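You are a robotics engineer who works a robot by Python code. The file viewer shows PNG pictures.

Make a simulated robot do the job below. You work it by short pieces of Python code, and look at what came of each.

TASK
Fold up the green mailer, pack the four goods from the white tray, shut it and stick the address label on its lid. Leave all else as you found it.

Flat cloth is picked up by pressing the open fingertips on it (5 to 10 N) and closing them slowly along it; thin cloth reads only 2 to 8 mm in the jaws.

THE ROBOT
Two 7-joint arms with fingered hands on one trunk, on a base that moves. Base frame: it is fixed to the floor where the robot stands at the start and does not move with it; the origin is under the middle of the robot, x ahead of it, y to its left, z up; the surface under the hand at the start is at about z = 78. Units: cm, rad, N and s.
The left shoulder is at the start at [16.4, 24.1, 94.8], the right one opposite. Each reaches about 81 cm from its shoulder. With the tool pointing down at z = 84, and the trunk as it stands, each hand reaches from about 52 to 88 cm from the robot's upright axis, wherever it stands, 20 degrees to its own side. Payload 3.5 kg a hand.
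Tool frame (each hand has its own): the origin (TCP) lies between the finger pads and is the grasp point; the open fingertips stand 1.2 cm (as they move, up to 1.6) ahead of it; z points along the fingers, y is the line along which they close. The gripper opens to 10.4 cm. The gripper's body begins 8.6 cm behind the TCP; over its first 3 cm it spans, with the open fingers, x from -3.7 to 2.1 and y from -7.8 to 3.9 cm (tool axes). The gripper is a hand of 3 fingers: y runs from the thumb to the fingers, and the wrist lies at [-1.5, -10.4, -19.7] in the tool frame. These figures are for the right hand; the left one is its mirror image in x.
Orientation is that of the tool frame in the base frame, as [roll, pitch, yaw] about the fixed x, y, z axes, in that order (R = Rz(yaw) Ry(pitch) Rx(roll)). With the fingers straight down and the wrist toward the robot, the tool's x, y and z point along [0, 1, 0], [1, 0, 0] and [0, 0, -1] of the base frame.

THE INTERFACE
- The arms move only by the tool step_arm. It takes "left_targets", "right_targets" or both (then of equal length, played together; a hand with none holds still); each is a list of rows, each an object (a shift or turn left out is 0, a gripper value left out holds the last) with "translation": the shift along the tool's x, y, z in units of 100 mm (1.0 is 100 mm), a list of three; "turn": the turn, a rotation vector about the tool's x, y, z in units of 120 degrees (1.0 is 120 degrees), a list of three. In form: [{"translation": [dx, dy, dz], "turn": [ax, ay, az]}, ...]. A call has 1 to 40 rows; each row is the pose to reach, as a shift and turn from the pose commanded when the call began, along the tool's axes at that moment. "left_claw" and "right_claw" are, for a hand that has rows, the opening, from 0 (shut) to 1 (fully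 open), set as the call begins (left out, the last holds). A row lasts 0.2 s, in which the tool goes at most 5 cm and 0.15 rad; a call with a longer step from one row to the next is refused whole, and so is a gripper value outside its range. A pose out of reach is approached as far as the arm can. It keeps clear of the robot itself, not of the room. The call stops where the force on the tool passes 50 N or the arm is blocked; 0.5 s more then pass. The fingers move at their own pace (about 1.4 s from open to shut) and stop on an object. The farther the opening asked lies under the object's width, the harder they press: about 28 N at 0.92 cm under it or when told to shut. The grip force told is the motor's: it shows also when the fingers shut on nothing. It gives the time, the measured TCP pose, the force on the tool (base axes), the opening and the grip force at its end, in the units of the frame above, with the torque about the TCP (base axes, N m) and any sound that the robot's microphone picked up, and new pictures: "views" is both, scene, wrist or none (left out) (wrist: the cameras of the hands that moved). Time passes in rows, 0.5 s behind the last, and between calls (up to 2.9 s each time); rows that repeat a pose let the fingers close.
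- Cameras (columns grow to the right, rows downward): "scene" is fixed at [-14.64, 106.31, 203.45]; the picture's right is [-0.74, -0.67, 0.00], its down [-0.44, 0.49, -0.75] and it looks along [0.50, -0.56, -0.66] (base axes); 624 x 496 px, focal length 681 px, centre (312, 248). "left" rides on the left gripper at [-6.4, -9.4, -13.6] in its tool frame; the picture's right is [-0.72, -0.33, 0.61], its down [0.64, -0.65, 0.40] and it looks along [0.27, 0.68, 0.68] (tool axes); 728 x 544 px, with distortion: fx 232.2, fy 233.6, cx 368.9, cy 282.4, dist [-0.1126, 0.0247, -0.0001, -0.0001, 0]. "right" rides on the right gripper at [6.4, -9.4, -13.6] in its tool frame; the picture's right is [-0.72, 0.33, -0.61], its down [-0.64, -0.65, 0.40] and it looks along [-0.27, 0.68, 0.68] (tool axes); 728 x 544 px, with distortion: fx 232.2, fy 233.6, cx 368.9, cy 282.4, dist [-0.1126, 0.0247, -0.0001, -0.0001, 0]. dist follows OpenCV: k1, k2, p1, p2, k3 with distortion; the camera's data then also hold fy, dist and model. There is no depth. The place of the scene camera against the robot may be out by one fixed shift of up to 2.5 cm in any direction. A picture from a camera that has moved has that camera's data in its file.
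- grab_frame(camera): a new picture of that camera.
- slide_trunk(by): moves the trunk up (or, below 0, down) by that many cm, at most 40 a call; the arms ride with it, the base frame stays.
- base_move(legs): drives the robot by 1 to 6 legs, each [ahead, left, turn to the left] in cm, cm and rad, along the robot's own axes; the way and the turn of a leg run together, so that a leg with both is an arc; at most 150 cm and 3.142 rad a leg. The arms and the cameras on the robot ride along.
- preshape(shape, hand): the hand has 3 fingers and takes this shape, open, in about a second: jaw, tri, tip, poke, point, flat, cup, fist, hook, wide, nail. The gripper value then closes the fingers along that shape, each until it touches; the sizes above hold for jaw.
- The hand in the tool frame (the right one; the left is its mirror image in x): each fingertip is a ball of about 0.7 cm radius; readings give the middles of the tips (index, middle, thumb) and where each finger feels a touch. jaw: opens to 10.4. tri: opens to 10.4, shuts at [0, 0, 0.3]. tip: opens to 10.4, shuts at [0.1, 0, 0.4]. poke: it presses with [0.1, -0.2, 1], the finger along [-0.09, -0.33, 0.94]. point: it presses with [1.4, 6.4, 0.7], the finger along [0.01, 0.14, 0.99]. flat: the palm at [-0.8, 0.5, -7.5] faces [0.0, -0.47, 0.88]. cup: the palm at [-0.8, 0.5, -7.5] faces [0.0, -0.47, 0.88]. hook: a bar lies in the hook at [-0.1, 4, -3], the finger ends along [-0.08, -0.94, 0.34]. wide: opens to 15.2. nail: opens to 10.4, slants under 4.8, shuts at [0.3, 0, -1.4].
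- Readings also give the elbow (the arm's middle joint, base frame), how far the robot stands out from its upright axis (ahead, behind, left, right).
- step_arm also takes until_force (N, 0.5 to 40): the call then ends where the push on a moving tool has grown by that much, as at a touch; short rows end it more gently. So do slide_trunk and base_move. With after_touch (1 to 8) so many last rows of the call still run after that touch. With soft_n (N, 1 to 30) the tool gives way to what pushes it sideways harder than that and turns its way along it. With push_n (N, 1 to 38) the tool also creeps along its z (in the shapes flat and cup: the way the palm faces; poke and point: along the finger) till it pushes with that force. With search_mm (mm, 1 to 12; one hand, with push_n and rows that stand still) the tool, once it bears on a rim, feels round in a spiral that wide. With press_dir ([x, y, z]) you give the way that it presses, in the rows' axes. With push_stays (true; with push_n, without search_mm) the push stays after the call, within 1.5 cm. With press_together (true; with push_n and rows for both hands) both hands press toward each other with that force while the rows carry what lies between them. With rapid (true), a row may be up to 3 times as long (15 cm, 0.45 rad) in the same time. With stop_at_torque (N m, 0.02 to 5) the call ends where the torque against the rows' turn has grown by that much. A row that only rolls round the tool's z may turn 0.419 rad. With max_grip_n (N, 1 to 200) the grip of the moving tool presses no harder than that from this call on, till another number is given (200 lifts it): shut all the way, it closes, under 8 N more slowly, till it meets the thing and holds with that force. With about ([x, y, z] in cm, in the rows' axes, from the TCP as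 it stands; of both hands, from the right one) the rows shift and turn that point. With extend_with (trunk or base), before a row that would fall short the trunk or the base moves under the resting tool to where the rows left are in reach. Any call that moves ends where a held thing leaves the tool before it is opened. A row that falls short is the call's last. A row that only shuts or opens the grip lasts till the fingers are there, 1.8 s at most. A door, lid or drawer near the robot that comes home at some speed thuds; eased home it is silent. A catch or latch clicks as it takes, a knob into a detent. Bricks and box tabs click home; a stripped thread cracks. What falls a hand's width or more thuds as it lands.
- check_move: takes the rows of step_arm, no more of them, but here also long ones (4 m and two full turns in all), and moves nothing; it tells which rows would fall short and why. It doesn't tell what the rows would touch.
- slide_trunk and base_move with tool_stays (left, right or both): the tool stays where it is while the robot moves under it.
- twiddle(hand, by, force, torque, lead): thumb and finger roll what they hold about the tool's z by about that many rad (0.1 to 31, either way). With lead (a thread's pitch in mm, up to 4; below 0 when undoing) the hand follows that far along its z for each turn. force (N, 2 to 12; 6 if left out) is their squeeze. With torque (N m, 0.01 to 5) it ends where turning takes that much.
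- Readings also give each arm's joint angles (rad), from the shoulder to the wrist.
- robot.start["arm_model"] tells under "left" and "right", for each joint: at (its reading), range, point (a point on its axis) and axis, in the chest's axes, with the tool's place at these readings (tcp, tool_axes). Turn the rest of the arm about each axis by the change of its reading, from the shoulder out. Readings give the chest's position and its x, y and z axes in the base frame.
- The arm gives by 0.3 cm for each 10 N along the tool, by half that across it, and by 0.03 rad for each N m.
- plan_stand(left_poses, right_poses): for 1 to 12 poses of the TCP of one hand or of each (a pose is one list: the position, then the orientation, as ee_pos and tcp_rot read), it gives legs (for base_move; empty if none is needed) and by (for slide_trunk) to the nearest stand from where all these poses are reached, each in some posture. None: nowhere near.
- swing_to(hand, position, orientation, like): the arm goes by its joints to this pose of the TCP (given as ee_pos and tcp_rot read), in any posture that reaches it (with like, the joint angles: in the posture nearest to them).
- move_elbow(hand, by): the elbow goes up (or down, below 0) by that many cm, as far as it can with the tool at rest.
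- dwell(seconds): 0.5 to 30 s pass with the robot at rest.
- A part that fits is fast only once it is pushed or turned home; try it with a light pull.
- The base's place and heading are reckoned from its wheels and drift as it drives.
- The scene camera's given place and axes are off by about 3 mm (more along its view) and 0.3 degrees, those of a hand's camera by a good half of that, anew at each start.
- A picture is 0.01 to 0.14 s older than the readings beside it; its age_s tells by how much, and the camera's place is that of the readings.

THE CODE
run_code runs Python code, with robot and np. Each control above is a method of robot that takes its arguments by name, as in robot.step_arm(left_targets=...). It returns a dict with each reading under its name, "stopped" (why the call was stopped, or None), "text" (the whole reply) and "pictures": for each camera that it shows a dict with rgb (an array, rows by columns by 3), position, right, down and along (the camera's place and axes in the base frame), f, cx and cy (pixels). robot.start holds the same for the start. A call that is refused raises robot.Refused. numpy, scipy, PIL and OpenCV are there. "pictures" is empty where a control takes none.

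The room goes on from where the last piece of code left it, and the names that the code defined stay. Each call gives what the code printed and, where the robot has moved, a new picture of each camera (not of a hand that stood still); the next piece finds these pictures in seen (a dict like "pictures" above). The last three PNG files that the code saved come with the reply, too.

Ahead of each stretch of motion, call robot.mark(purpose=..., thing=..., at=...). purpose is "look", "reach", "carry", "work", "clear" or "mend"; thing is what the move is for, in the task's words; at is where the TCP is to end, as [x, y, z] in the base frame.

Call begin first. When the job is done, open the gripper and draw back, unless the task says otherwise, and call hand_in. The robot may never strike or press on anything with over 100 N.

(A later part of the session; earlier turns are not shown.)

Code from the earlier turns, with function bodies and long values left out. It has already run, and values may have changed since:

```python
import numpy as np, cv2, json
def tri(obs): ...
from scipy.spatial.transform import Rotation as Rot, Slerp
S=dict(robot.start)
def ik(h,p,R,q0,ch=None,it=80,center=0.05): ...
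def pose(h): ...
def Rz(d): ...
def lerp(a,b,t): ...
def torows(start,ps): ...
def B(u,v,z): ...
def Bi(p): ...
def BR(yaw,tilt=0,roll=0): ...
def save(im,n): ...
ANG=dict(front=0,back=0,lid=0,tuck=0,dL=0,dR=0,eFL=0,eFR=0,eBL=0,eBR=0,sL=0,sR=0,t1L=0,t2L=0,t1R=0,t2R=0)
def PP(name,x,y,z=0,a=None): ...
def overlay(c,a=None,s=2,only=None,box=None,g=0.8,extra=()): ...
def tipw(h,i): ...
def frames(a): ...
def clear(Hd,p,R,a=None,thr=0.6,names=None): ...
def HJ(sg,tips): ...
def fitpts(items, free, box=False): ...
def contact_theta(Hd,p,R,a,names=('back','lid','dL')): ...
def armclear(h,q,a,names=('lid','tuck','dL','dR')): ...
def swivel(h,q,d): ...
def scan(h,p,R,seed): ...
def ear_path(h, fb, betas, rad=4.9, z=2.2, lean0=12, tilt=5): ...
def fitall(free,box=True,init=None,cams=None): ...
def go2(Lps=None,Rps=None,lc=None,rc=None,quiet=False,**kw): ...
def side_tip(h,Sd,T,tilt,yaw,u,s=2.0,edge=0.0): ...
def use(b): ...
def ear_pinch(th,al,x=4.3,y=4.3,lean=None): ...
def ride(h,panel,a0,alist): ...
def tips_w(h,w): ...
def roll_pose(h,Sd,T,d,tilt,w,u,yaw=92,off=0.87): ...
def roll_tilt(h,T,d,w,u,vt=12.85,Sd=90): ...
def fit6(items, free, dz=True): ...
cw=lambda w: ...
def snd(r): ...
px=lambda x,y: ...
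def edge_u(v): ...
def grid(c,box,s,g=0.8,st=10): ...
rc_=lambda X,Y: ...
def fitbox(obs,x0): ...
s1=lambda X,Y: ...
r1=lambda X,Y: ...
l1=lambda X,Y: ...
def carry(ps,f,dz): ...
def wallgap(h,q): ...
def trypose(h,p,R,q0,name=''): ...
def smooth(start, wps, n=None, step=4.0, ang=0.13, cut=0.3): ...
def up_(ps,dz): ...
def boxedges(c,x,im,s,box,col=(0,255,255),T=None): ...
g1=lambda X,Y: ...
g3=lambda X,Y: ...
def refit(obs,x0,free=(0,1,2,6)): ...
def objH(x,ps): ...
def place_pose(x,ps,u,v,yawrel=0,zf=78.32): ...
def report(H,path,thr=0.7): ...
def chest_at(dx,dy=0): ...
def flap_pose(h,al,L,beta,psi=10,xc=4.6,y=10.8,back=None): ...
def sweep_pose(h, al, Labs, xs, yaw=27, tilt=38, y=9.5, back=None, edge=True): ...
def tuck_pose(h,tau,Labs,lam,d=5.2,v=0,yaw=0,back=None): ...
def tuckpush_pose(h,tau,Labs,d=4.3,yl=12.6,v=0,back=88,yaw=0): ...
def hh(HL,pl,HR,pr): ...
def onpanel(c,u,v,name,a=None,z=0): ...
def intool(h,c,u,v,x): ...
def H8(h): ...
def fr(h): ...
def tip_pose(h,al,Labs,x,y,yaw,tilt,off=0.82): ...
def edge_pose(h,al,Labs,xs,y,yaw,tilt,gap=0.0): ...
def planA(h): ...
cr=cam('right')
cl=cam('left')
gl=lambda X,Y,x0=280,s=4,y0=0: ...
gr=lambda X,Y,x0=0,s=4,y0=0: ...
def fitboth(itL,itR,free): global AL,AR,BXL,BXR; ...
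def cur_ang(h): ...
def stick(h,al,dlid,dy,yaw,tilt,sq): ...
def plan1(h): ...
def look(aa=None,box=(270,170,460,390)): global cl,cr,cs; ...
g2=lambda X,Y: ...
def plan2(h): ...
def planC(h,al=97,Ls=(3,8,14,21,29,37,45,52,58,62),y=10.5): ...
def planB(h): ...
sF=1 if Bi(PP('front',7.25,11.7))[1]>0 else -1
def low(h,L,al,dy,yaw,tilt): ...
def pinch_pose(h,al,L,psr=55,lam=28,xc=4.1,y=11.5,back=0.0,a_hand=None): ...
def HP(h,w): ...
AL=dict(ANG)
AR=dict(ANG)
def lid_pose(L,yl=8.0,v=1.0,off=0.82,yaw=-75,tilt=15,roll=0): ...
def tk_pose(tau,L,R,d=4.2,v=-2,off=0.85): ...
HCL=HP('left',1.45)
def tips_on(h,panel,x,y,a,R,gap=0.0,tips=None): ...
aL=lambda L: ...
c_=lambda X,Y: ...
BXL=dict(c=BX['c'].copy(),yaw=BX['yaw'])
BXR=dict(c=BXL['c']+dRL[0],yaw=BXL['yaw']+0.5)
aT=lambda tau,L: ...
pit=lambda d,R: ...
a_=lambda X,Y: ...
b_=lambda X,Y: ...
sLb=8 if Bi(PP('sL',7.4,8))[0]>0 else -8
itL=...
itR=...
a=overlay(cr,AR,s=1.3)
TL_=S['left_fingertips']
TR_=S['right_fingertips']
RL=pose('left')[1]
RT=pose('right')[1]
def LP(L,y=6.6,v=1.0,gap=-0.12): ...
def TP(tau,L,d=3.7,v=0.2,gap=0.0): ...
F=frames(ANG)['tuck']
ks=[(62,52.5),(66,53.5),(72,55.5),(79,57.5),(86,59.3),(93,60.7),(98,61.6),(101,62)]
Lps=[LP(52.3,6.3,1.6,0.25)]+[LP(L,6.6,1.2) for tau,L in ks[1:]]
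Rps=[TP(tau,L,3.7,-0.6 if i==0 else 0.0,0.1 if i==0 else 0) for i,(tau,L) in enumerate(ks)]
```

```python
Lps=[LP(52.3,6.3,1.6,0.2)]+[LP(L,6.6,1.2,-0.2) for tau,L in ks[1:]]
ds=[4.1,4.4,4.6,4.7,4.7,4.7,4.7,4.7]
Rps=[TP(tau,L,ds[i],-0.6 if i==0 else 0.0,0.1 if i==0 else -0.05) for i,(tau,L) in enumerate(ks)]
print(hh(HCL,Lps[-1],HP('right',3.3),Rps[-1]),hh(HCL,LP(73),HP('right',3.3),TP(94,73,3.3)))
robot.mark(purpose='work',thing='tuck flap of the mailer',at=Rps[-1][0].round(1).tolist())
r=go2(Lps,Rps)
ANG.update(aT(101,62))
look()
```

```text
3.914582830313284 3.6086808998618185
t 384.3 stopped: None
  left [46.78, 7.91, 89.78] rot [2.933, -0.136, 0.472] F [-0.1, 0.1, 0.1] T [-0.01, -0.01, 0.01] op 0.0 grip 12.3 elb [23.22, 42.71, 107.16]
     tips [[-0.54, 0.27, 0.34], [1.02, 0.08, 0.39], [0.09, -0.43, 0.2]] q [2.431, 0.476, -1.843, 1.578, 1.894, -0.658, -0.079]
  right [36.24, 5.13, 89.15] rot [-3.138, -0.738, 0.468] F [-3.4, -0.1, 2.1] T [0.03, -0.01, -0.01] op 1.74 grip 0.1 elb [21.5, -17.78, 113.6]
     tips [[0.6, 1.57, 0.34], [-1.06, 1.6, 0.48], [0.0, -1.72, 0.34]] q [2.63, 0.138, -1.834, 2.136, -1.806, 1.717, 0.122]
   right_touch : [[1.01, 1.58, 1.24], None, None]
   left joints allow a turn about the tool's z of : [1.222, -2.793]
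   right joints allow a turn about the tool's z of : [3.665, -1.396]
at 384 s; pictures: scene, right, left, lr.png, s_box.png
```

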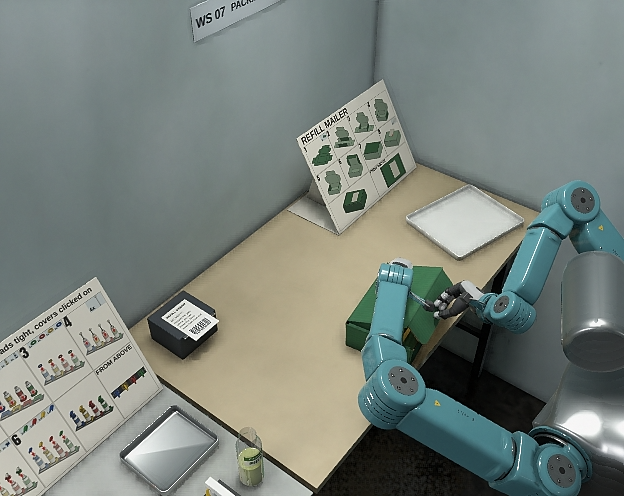

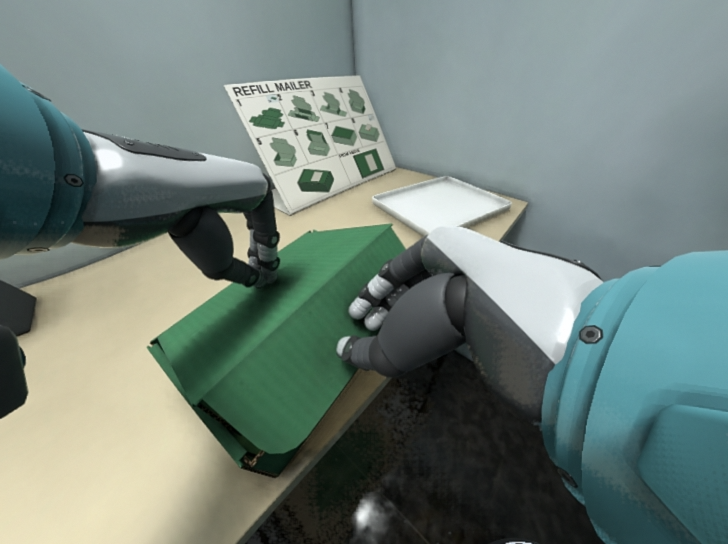

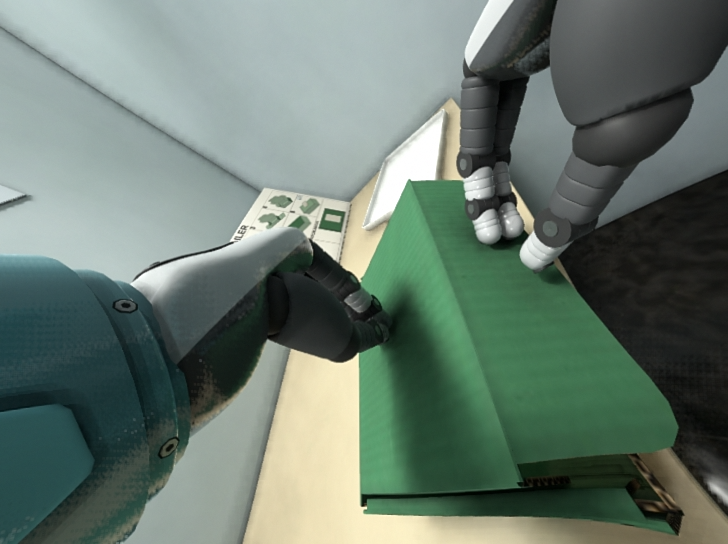

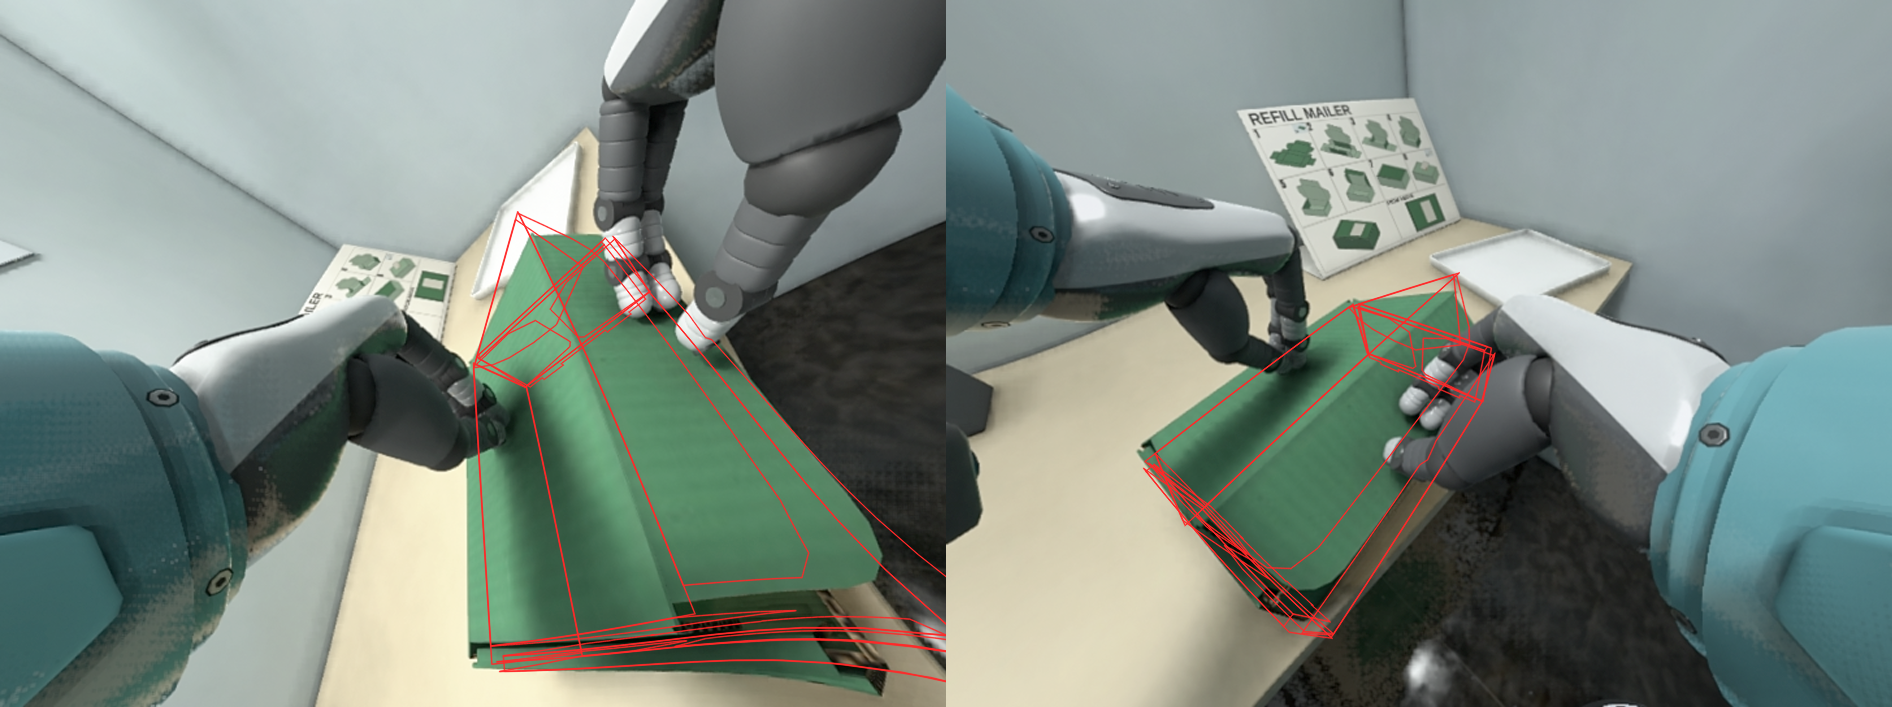

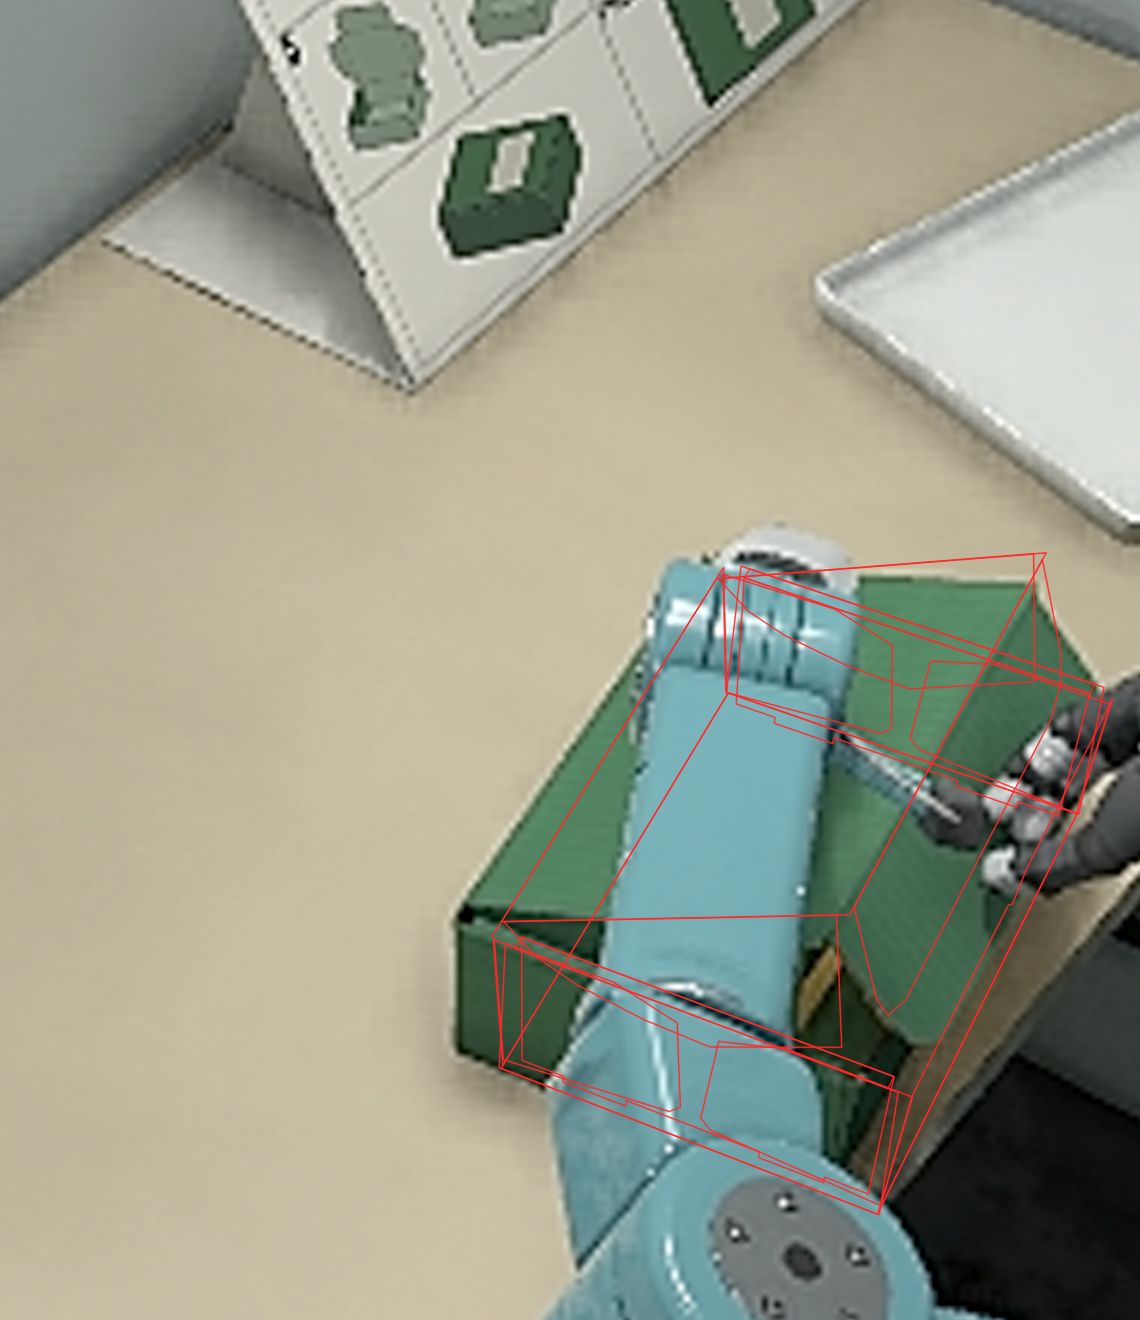

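```python
save(grid(cl,(340,160,728,544),4.5,g=0.6),'z1.png')
save(grid(cr,(130,210,430,490),6,g=0.5),'z3.png')
```

```text
at 384 s; pictures: z1.png, z3.png
```

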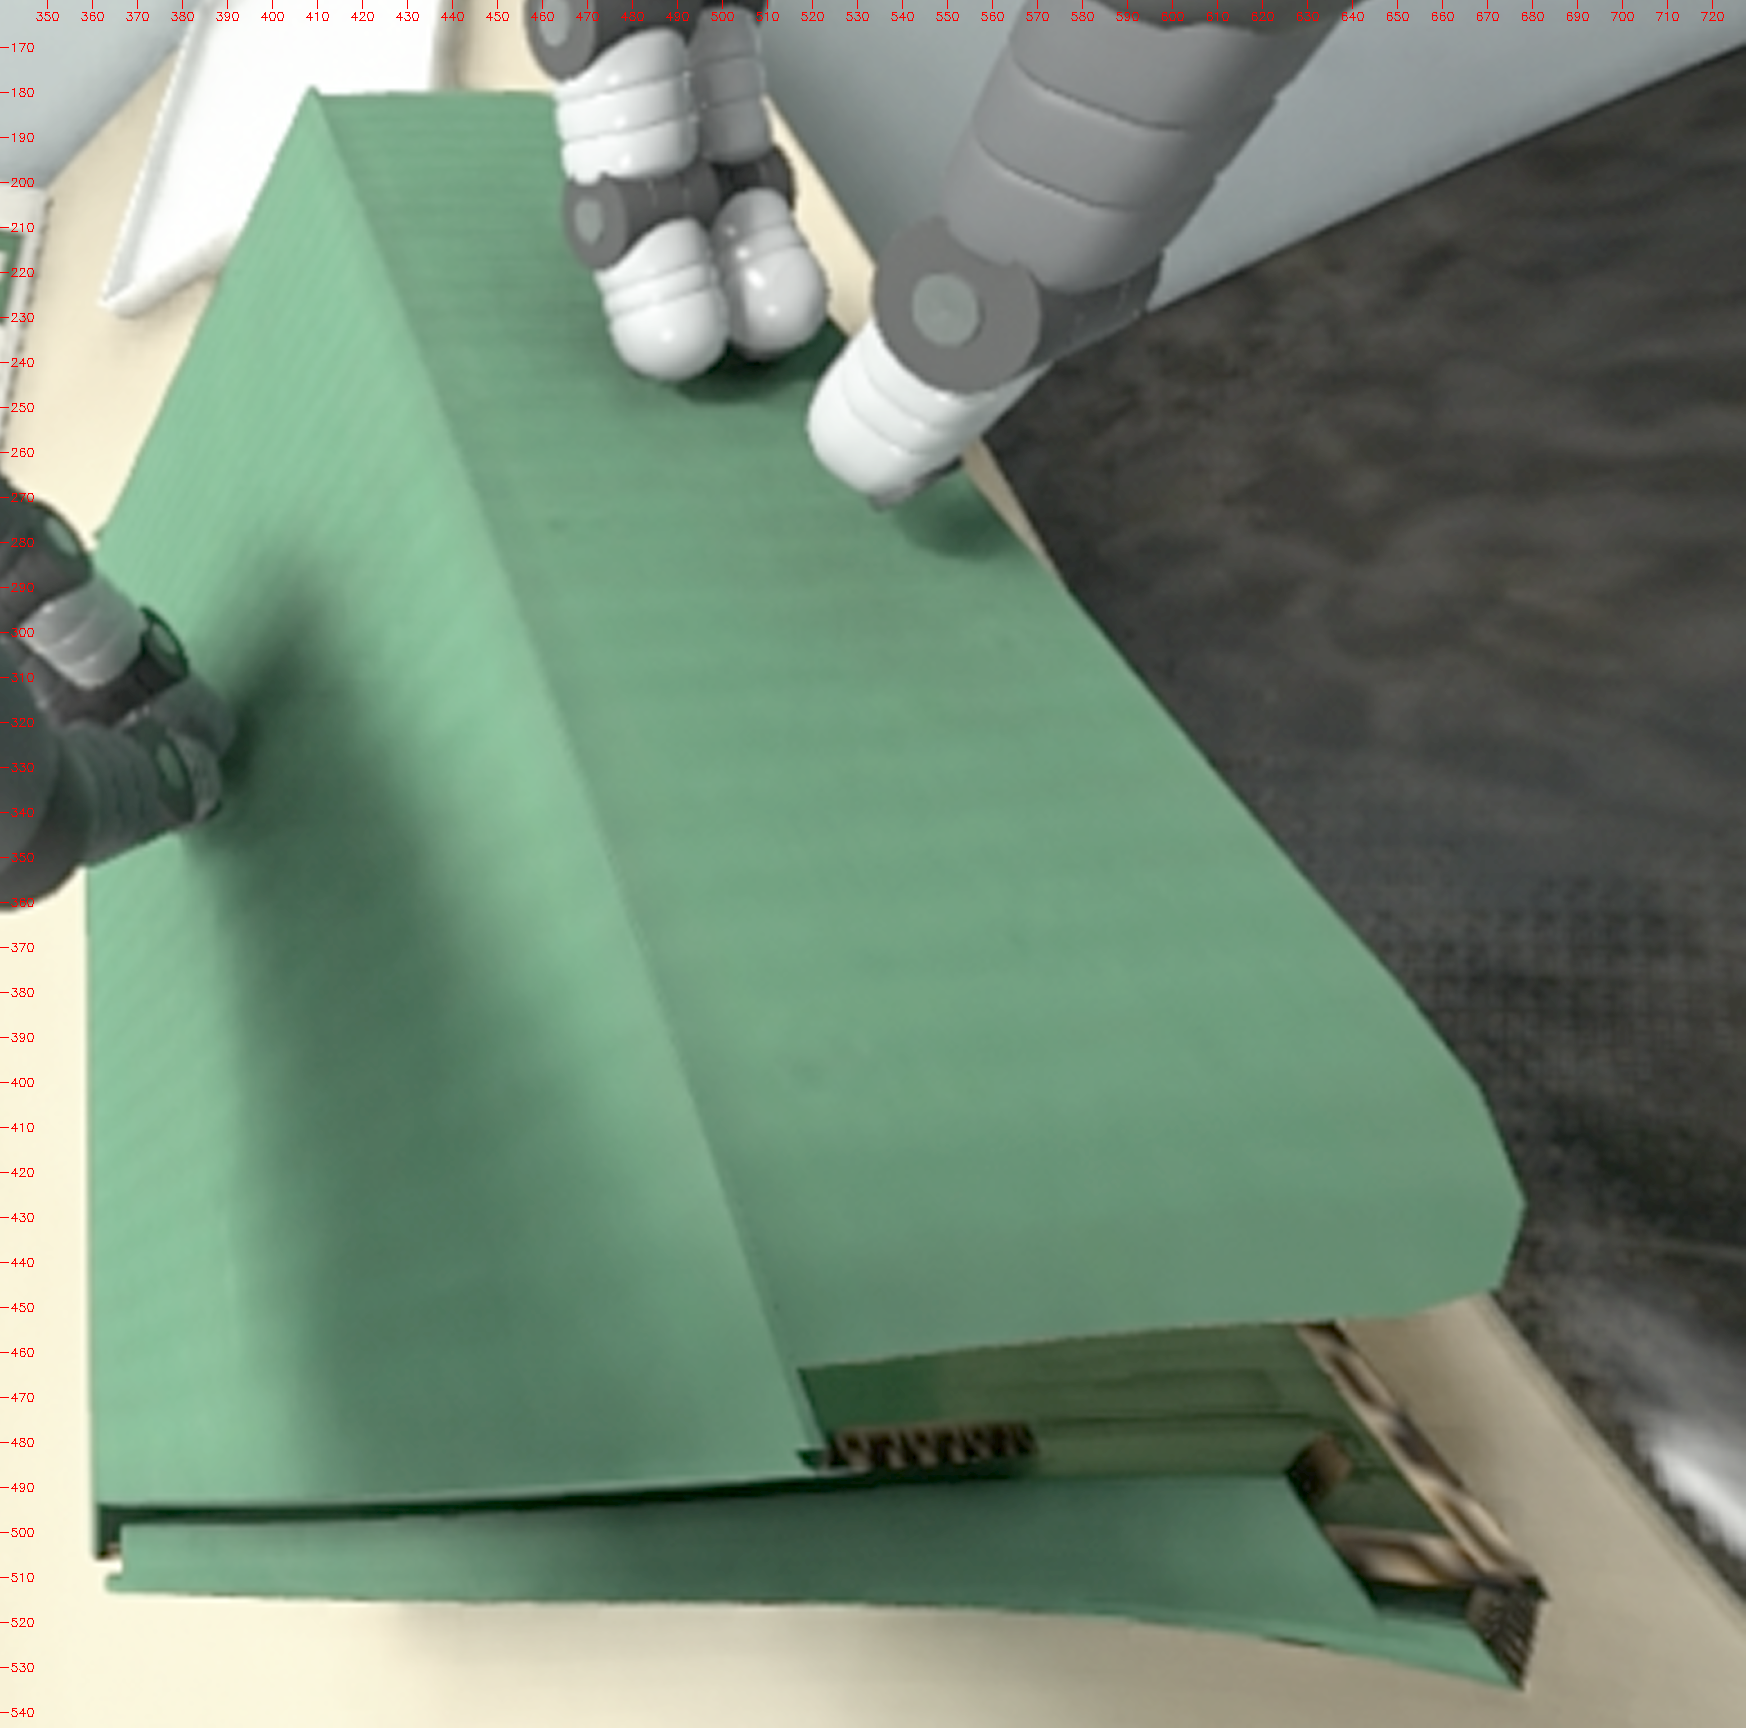

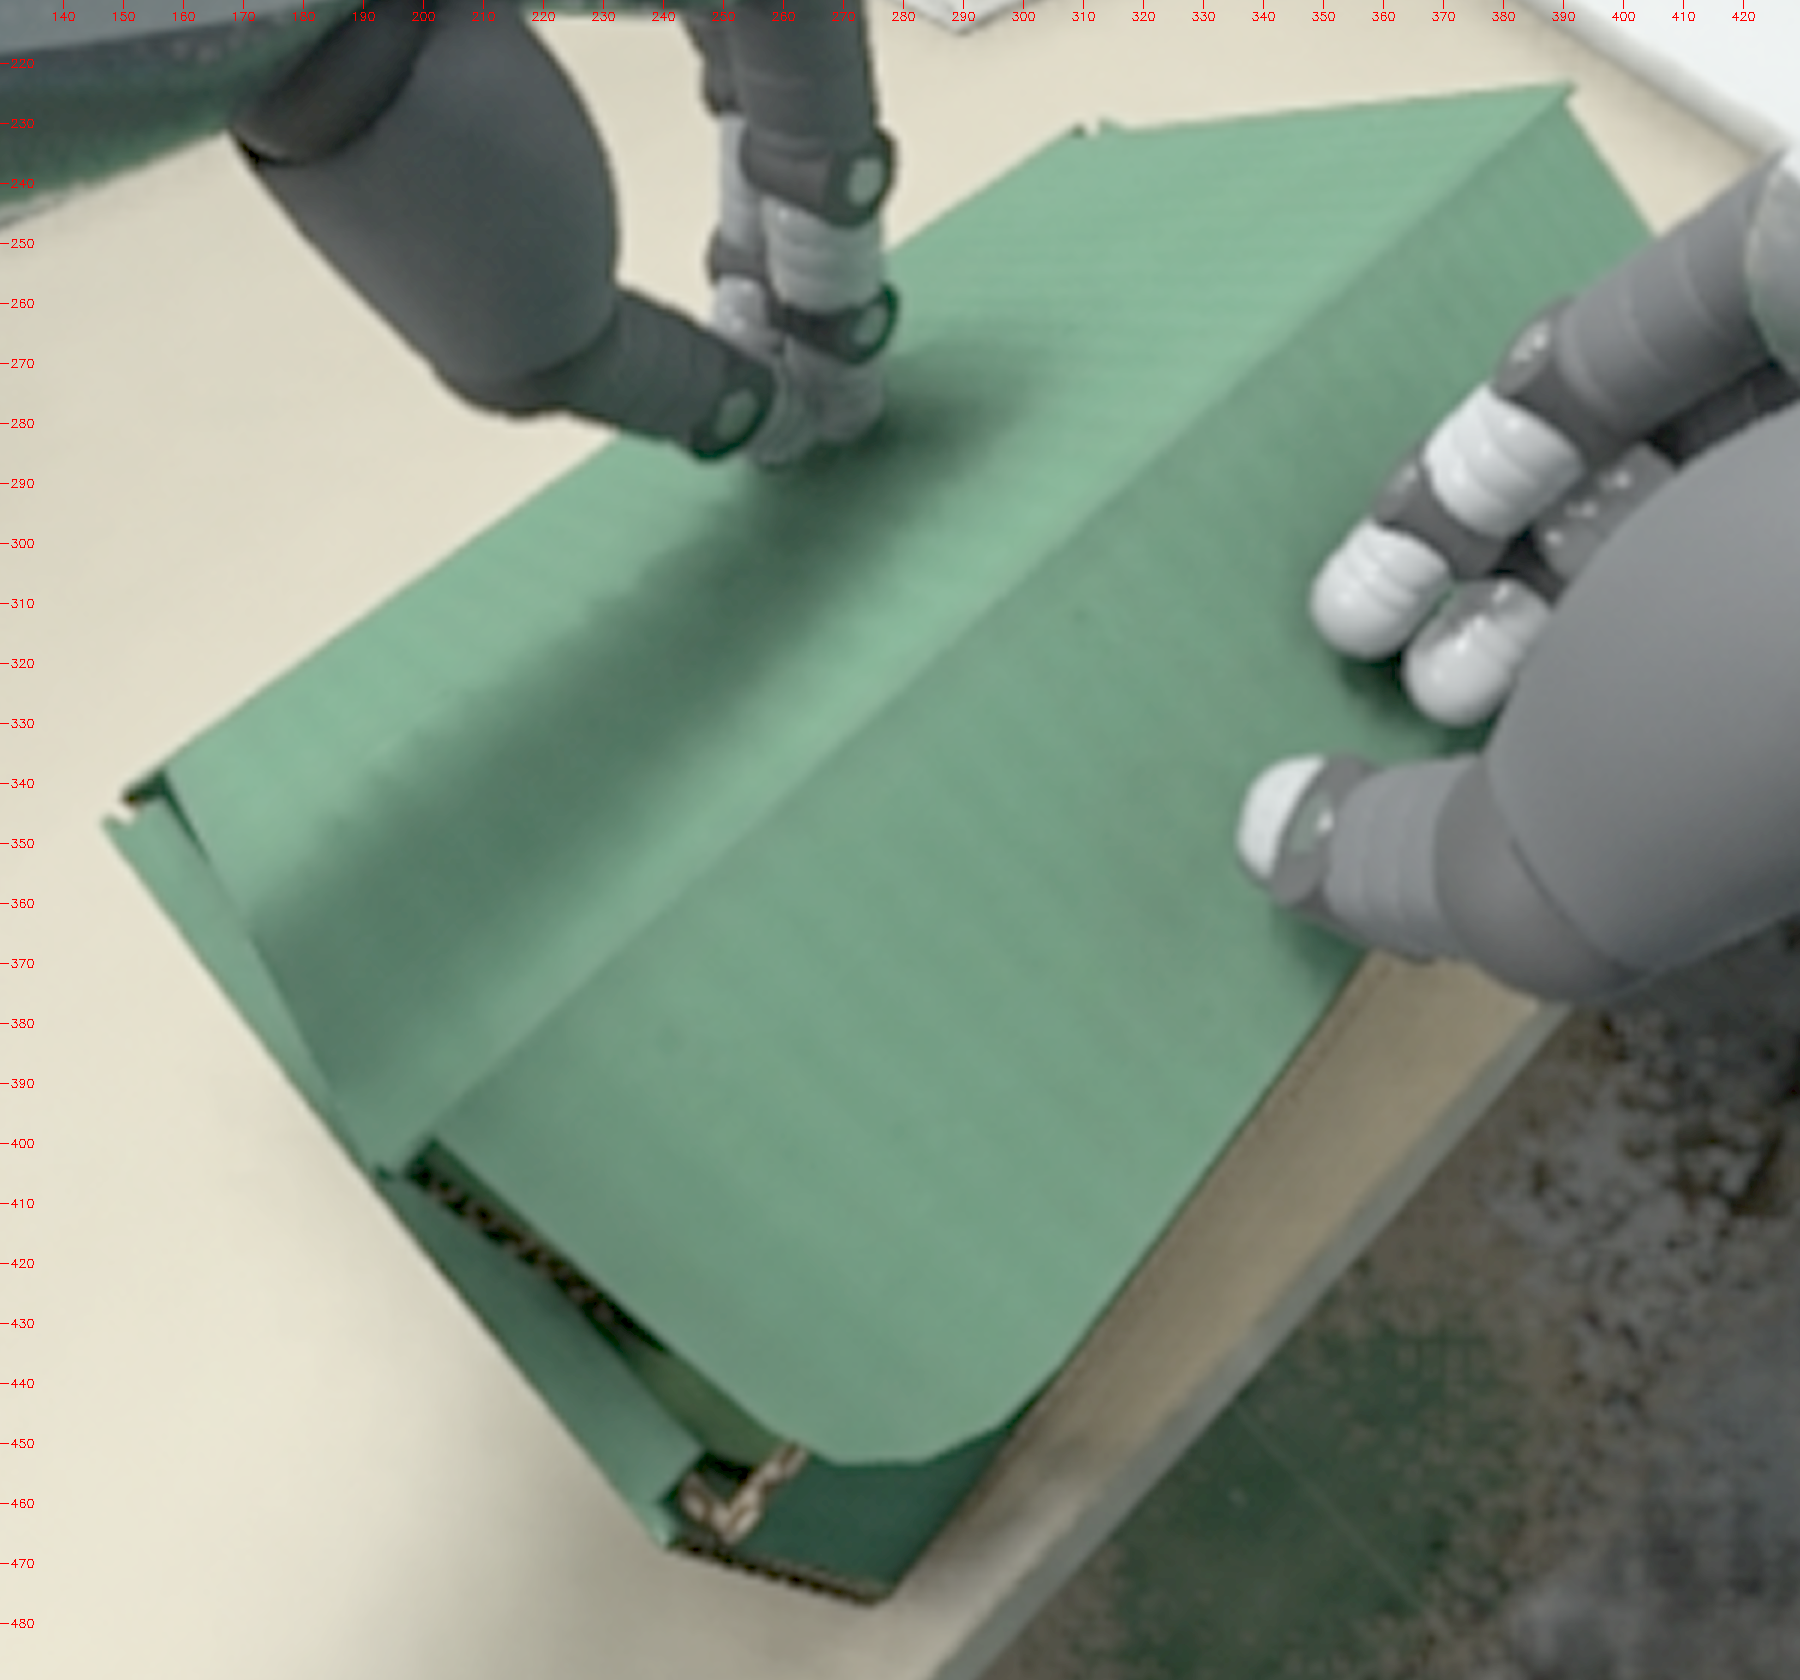

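```python
a_=lambda X,Y:gl(X,Y,340,4.5,160);b_=lambda X,Y:gr(X,Y,130,6,210)
ANG.update(lid=73,tuck=78)
itL=[(cl,'lid',(15.4,-10.9,-0.12),a_(313,87)),(cl,'lid',(15.4,10.45,-0.12),a_(797,1369)),(cl,'lid',(0,10.9,-0.12),a_(97,1504)),(cl,'back',(7.33,11.7,-0.12),a_(96,1558)),(cl,'dL',(6.4,-12.5,0),a_(1035,1440)),(cl,'sL',(7.45,sLb,-0.12),a_(107,1589)),(cl,'sL',(7.45,-sLb,-0.12),a_(1522,1690)),(cl,'front',(7.25,11.7*sF,0),a_(1525,1590))]
itR=[(cr,'lid',(15.4,-10.9,-0.12),b_(1574,85)),(cr,'lid',(15.4,10.45,-0.12),b_(432,1137)),(cr,'back',(7.33,-11.7,-0.12),b_(1080,124)),(cr,'back',(7.33,11.7,-0.12),b_(121,797)),(cr,'sL',(7.45,sLb,-0.12),b_(101,820)),(cr,'front',(7.25,11.7*sF,0),b_(730,1532)),(cr,'sL',(7.45,-sLb,-0.12),b_(668,1550)),(cr,'base',(-8,11.9,-0.15),b_(880,1603))]
fitboth(itL,itR,['lid'])
# the tuck's rounded corner, seen by both
for pl,pr in[((1480,1085),(1000,1425)),((1525,1205),(918,1462)),((1500,1290),(838,1464)),((1410,1315),(790,1440))]:
    use(BXL);P_,e=tri([(cl,*a_(*pl)),(cr,*b_(*pr))]);print(Bi(P_).round(2),np.round(e,2))
for tau in(74,78,82):
    use(BXR);F=frames({**AR,'tuck':tau})['tuck'];p,R=pose('right');t_=(np.linalg.inv(F)@np.r_[p+R@np.array(S['right_touch'][0]),1])[:3].round(2)
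    use(BXL);print(tau,t_,[onpanel(cl,*a_(*x),'tuck',{**AL,'tuck':tau},z=-0.12)[:2] for x in[(1300,870),(1480,1085),(1525,1205),(1500,1290),(1410,1315)]],Bi(PP('tuck',6.55,0,0,{**AL,'tuck':tau})).round(2))
print('wall top',Bi(PP('front',7.25,5)).round(2))
use(BXL);F=frames(AL)['lid']
for i in range(3): print((np.linalg.inv(F)@np.r_[tipw('left',i),1])[:3].round(2))
```

```text
{'lid': np.float64(76.6)} [45.9   6.58 78.2 ] 12.6 rms 2.2
[ 2.1  4.3 -1.   2.2 -2.3 -1.1 -1.4 -0.5 -3.7 -0.7  1.1  0.1 -1.  -2.2  4.5 -0.7 -0.4]
{'lid': np.float64(76.1)} [45.78  6.76 78.34] 12.6 rms 1.3
[-1.   2.  -0.4 -1.1 -0.8 -0.2 -0.5 -2.1  0.3  0.  -0.2  2.2 -0.9 -0.5  3.4 -0.2  0. ]
[-10.43   9.14   8.08] [0.1 0.1]
[-10.07   9.89   8.41] [0.1 0.1]
[-9.6  10.36  8.93] [0.1 0.1]
[-9.1  10.49  9.11] [0.11 0.11]
74 [ 2.59 -0.65 -0.49] [array([8.08, 6.65]), array([7.87, 8.78]), array([7.16, 9.66]), array([ 6.22, 10.2 ]), array([ 5.27, 10.36])] [-9.66 -0.    6.91]
78 [ 2.55 -0.65 -0.67] [array([9.14, 6.35]), array([8.89, 8.63]), array([8.02, 9.59]), array([ 6.91, 10.17]), array([ 5.8 , 10.34])] [-9.28 -0.    6.66]
82 [ 2.5  -0.65 -0.84] [array([10.58,  5.94]), array([10.26,  8.44]), array([9.18, 9.5 ]), array([ 7.82, 10.13]), array([ 6.49, 10.31])] [-8.88 -0.    6.44]
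wall top [-8.49 -5.    7.14]
[ 8.79  0.65 -1.21]
[ 7.45  1.21 -1.8 ]
[ 8.41  1.5  -1.42]
at 384 s; pictures: none, as the robot has not moved
```

```python
ANG.update(tuck=66)
BXL['c'][2]=78.3
use(BXR);pR=pose('right');TR_=S['right_fingertips'];TR_[0]=[0.64,1.62,0.36]
def TPm(tau,L,R,dm=5.5,v=0.0,gap=0.0):
    # the middle fingertip bears dm from the crease; the leading tip touches
    fr('right');F=frames({**ANG,**aT(tau,L)})['tuck'];n=F[:3,2];T=np.array(TR_)@R.T
    lead=((T-T[1])@n).max();return ((F@np.array([dm,v,-(0.12+0.75+lead+gap),1]))[:3]-T[1],R)
for yaw,tl in[(13,60),(13,72),(20,72),(5,72)]:
    R=BR(yaw,tl)@Rot.from_euler('z',90,degrees=True).as_matrix();q=np.array(S['right_joint angles']);o=[]
    for tau,L in[(54,61),(96,62),(95,67)]:
        ps=TPm(tau,L,R,v=-1);q,ep,er,m=ik('right',*ps,q,center=0.02,it=60);o.append((round(ep,1),q[3:].round(2).tolist(),clear(HP('right',3.3),*ps,a=aT(tau,L),thr=0.6)))
    print(yaw,tl);[print('   ',x) for x in o]
```

```text
13 60
    (np.float64(0.0), [2.28, -1.96, 1.8, 0.45], {'middle/tuck': 0.1})
    (np.float64(0.0), [2.22, -2.06, 1.76, 0.48], {'index/tuck': 0.0, 'middle/tuck': 0.2})
    (np.float64(0.0), [2.24, -2.08, 1.76, 0.53], {'index/tuck': 0.0, 'middle/front': 0.4, 'middle/tuck': 0.3})
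13 72
    (np.float64(0.0), [2.35, -2.09, 1.85, 0.74], {'middle/tuck': 0.1})
    (np.float64(0.0), [2.28, -2.19, 1.82, 0.77], {'index/tuck': 0.2, 'middle/tuck': 0.1})
    (np.float64(0.0), [2.28, -2.2, 1.82, 0.82], {'index/tuck': 0.1, 'middle/front': 0.3, 'middle/tuck': 0.1})
20 72
    (np.float64(0.0), [2.44, -2.25, 1.82, 0.65], {'middle/tuck': 0.1})
    (np.float64(0.0), [2.37, -2.36, 1.79, 0.7], {'index/tuck': 0.3, 'middle/tuck': 0.1})
    (np.float64(0.0), [2.37, -2.37, 1.79, 0.75], {'index/tuck': 0.1, 'middle/front': 0.4, 'middle/tuck': 0.1})
5 72
    (np.float64(0.0), [2.24, -1.93, 1.87, 0.79], {'middle/tuck': 0.1})
    (np.float64(0.0), [2.17, -2.03, 1.84, 0.82], {'index/tuck': 0.2, 'middle/tuck': 0.1, 'thumb/tuck': 0.6})
    (np.float64(0.0), [2.17, -2.03, 1.85, 0.86], {'index/tuck': 0.1, 'middle/front': 0.3, 'middle/tuck': 0.1, 'thumb/tuck': 0.5})
at 384 s; pictures: none, as the robot has not moved
```

```python
use(BXR);RT=BR(12,70)@Rot.from_euler('z',90,degrees=True).as_matrix()
preT=TPm(54,61,RT,5.4,-1,gap=0.3);print(Bi(pR[0]).round(1),Bi(preT[0]).round(1))
mid=((pR[0]+preT[0])/2+Rz(12.6)@np.array([-0.3,0,0.5]),lerp(pR,preT,0.5)[1])
Rps=smooth(pR,[mid,preT],n=5)
Lend=LP(61.5,8.3,0.8,0.0);use(BXL);print(Bi(pose('left')[0]).round(1),Bi(Lend[0]).round(1))
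Lps=smooth(pose('left'),[Lend],n=3)
print(hh(HCL,Lend,HP('right',3.3),preT))
robot.mark(purpose='mend',thing='tuck flap of the mailer (its edge came down outside the wall)',at=preT[0].round(1).tolist())
r=go2(Lps,Rps)
ANG.update(aT(54,61.5))
look()
```

```text
[-9.7  0.5 10.8] [-10.6   0.5  14.6]
[ 1.2  1.1 11.5] [ 1.7  0.8 12.5]
8.810336894912714
t 385.7 stopped: None
  left [47.33, 7.68, 90.78] rot [2.933, -0.136, 0.472] F [0.6, -0.3, 0.9] T [-0.01, -0.01, 0.0] op 0.0 grip 12.3 elb [23.36, 42.61, 107.24]
     tips [[-0.54, 0.27, 0.34], [1.02, 0.08, 0.39], [0.09, -0.43, 0.2]] q [2.423, 0.457, -1.819, 1.531, 1.918, -0.688, -0.11]
  right [35.34, 4.91, 92.92] rot [-3.12, -1.222, 0.412] F [-0.8, 0.0, 0.2] T [-0.02, 0.02, -0.04] op 1.79 grip 0.0 elb [21.22, -15.06, 114.28]
     tips [[0.55, 1.65, 0.41], [-1.06, 1.6, 0.48], [0.0, -1.72, 0.34]] q [2.669, 0.051, -1.92, 2.335, -2.08, 1.892, 0.66]
   left joints allow a turn about the tool's z of : [1.222, -2.793]
   right joints allow a turn about the tool's z of : [3.84, -0.873]
at 386 s; pictures: scene, right, left, lr.png, s_box.png
```

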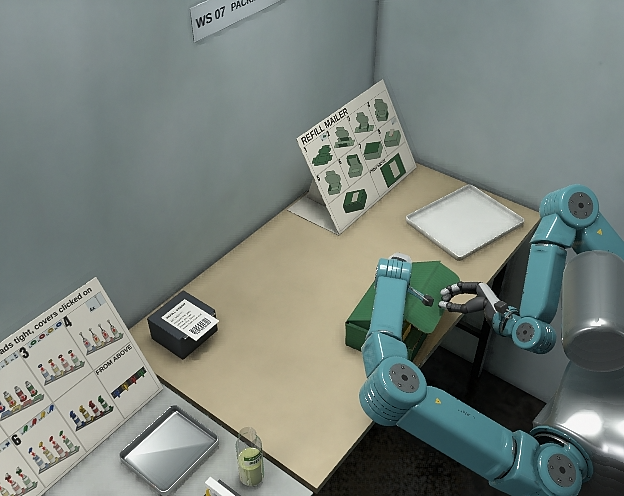

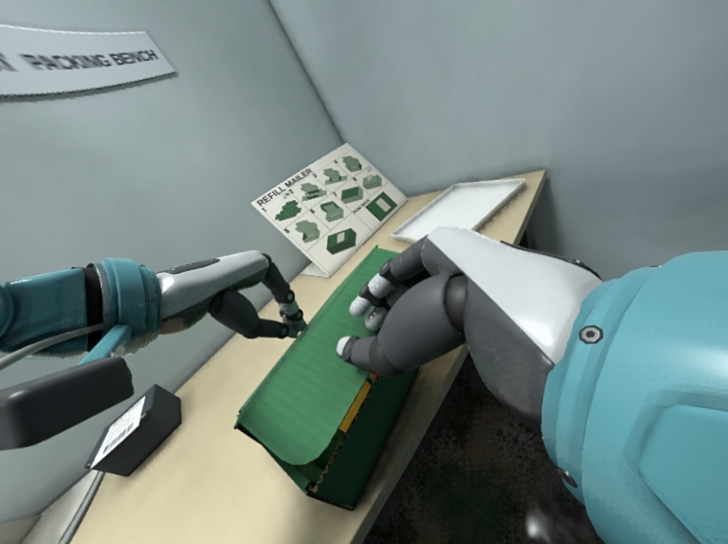

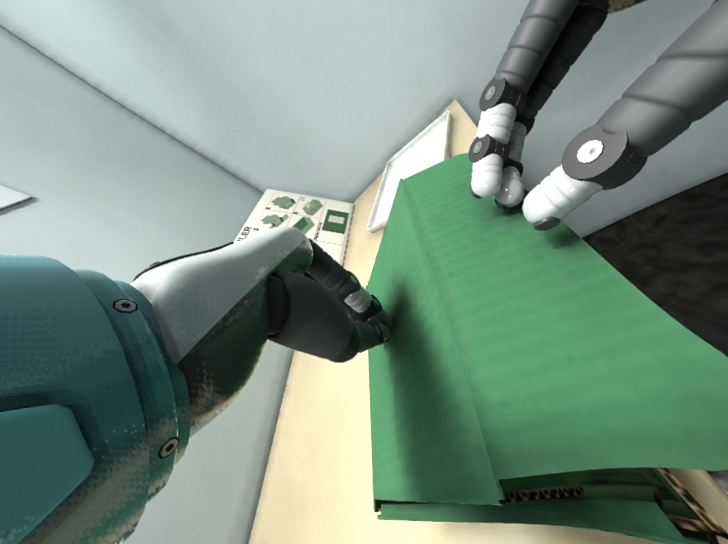

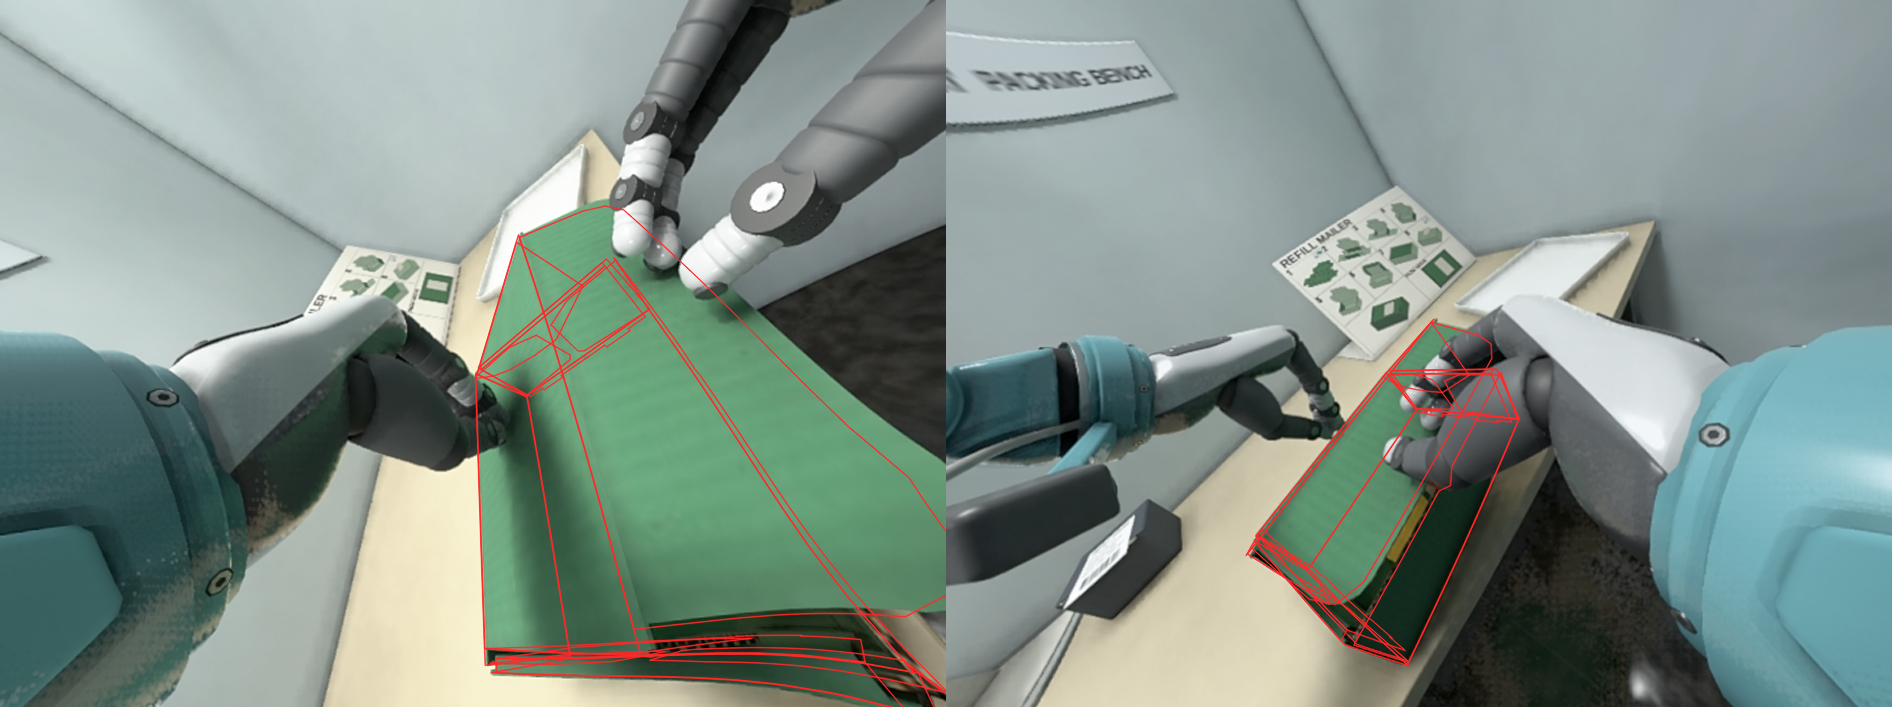

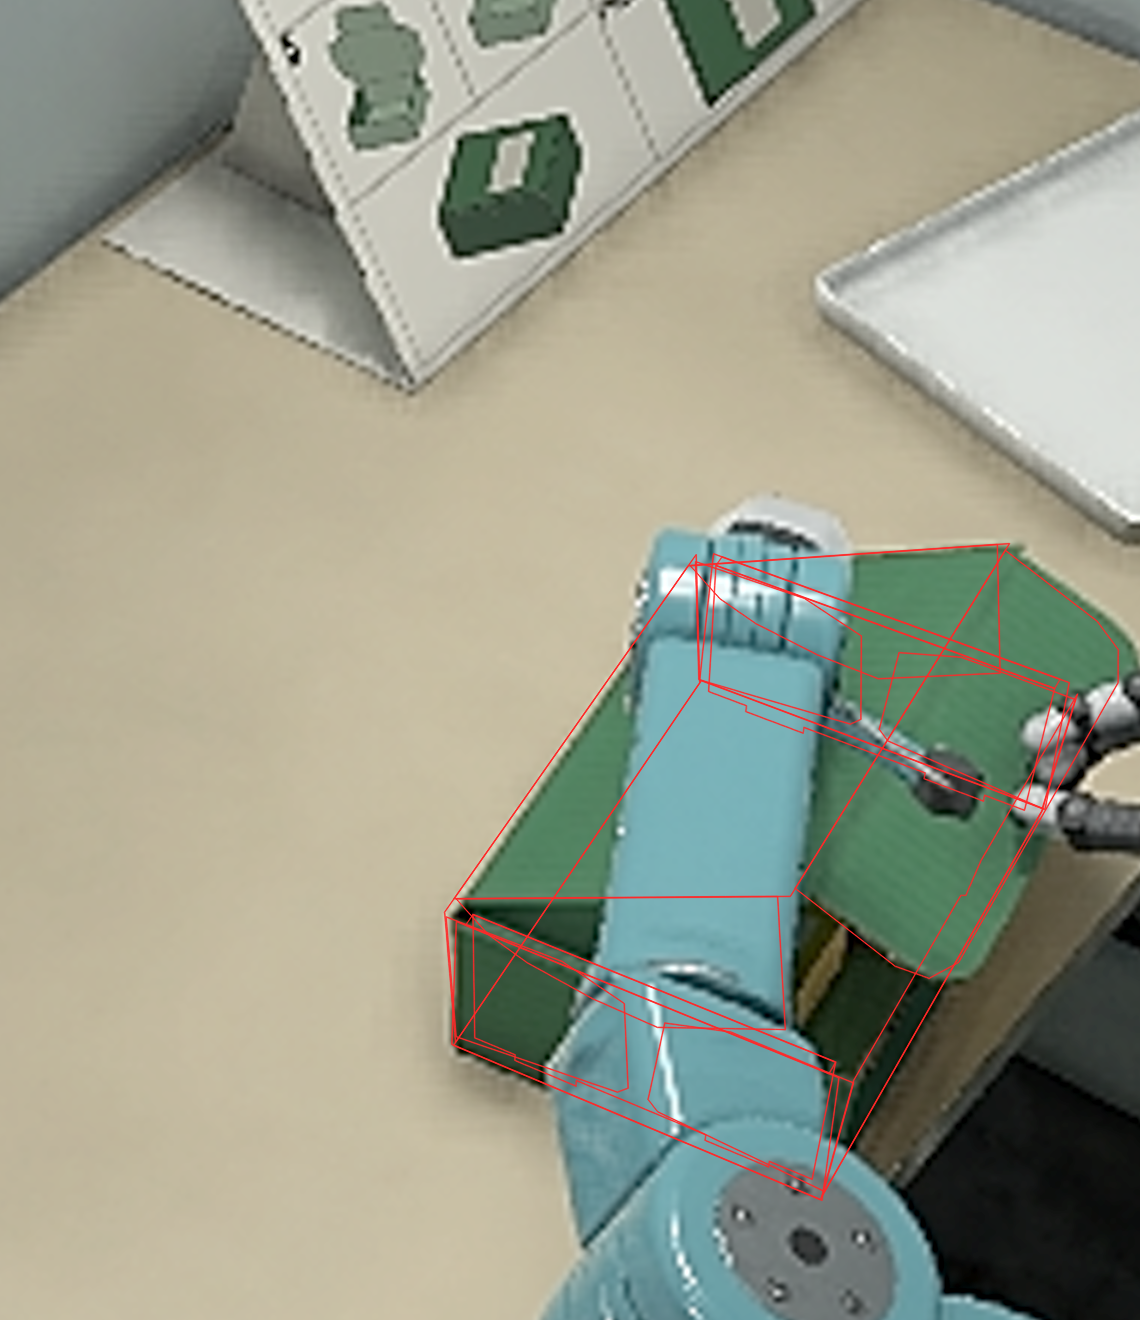

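```python
save(grid(cl,(340,140,728,544),4.5,g=0.6),'z1.png')
save(grid(cr,(210,230,440,520),6,g=0.5),'z3.png')
```

```text
at 386 s; pictures: z1.png, z3.png
```

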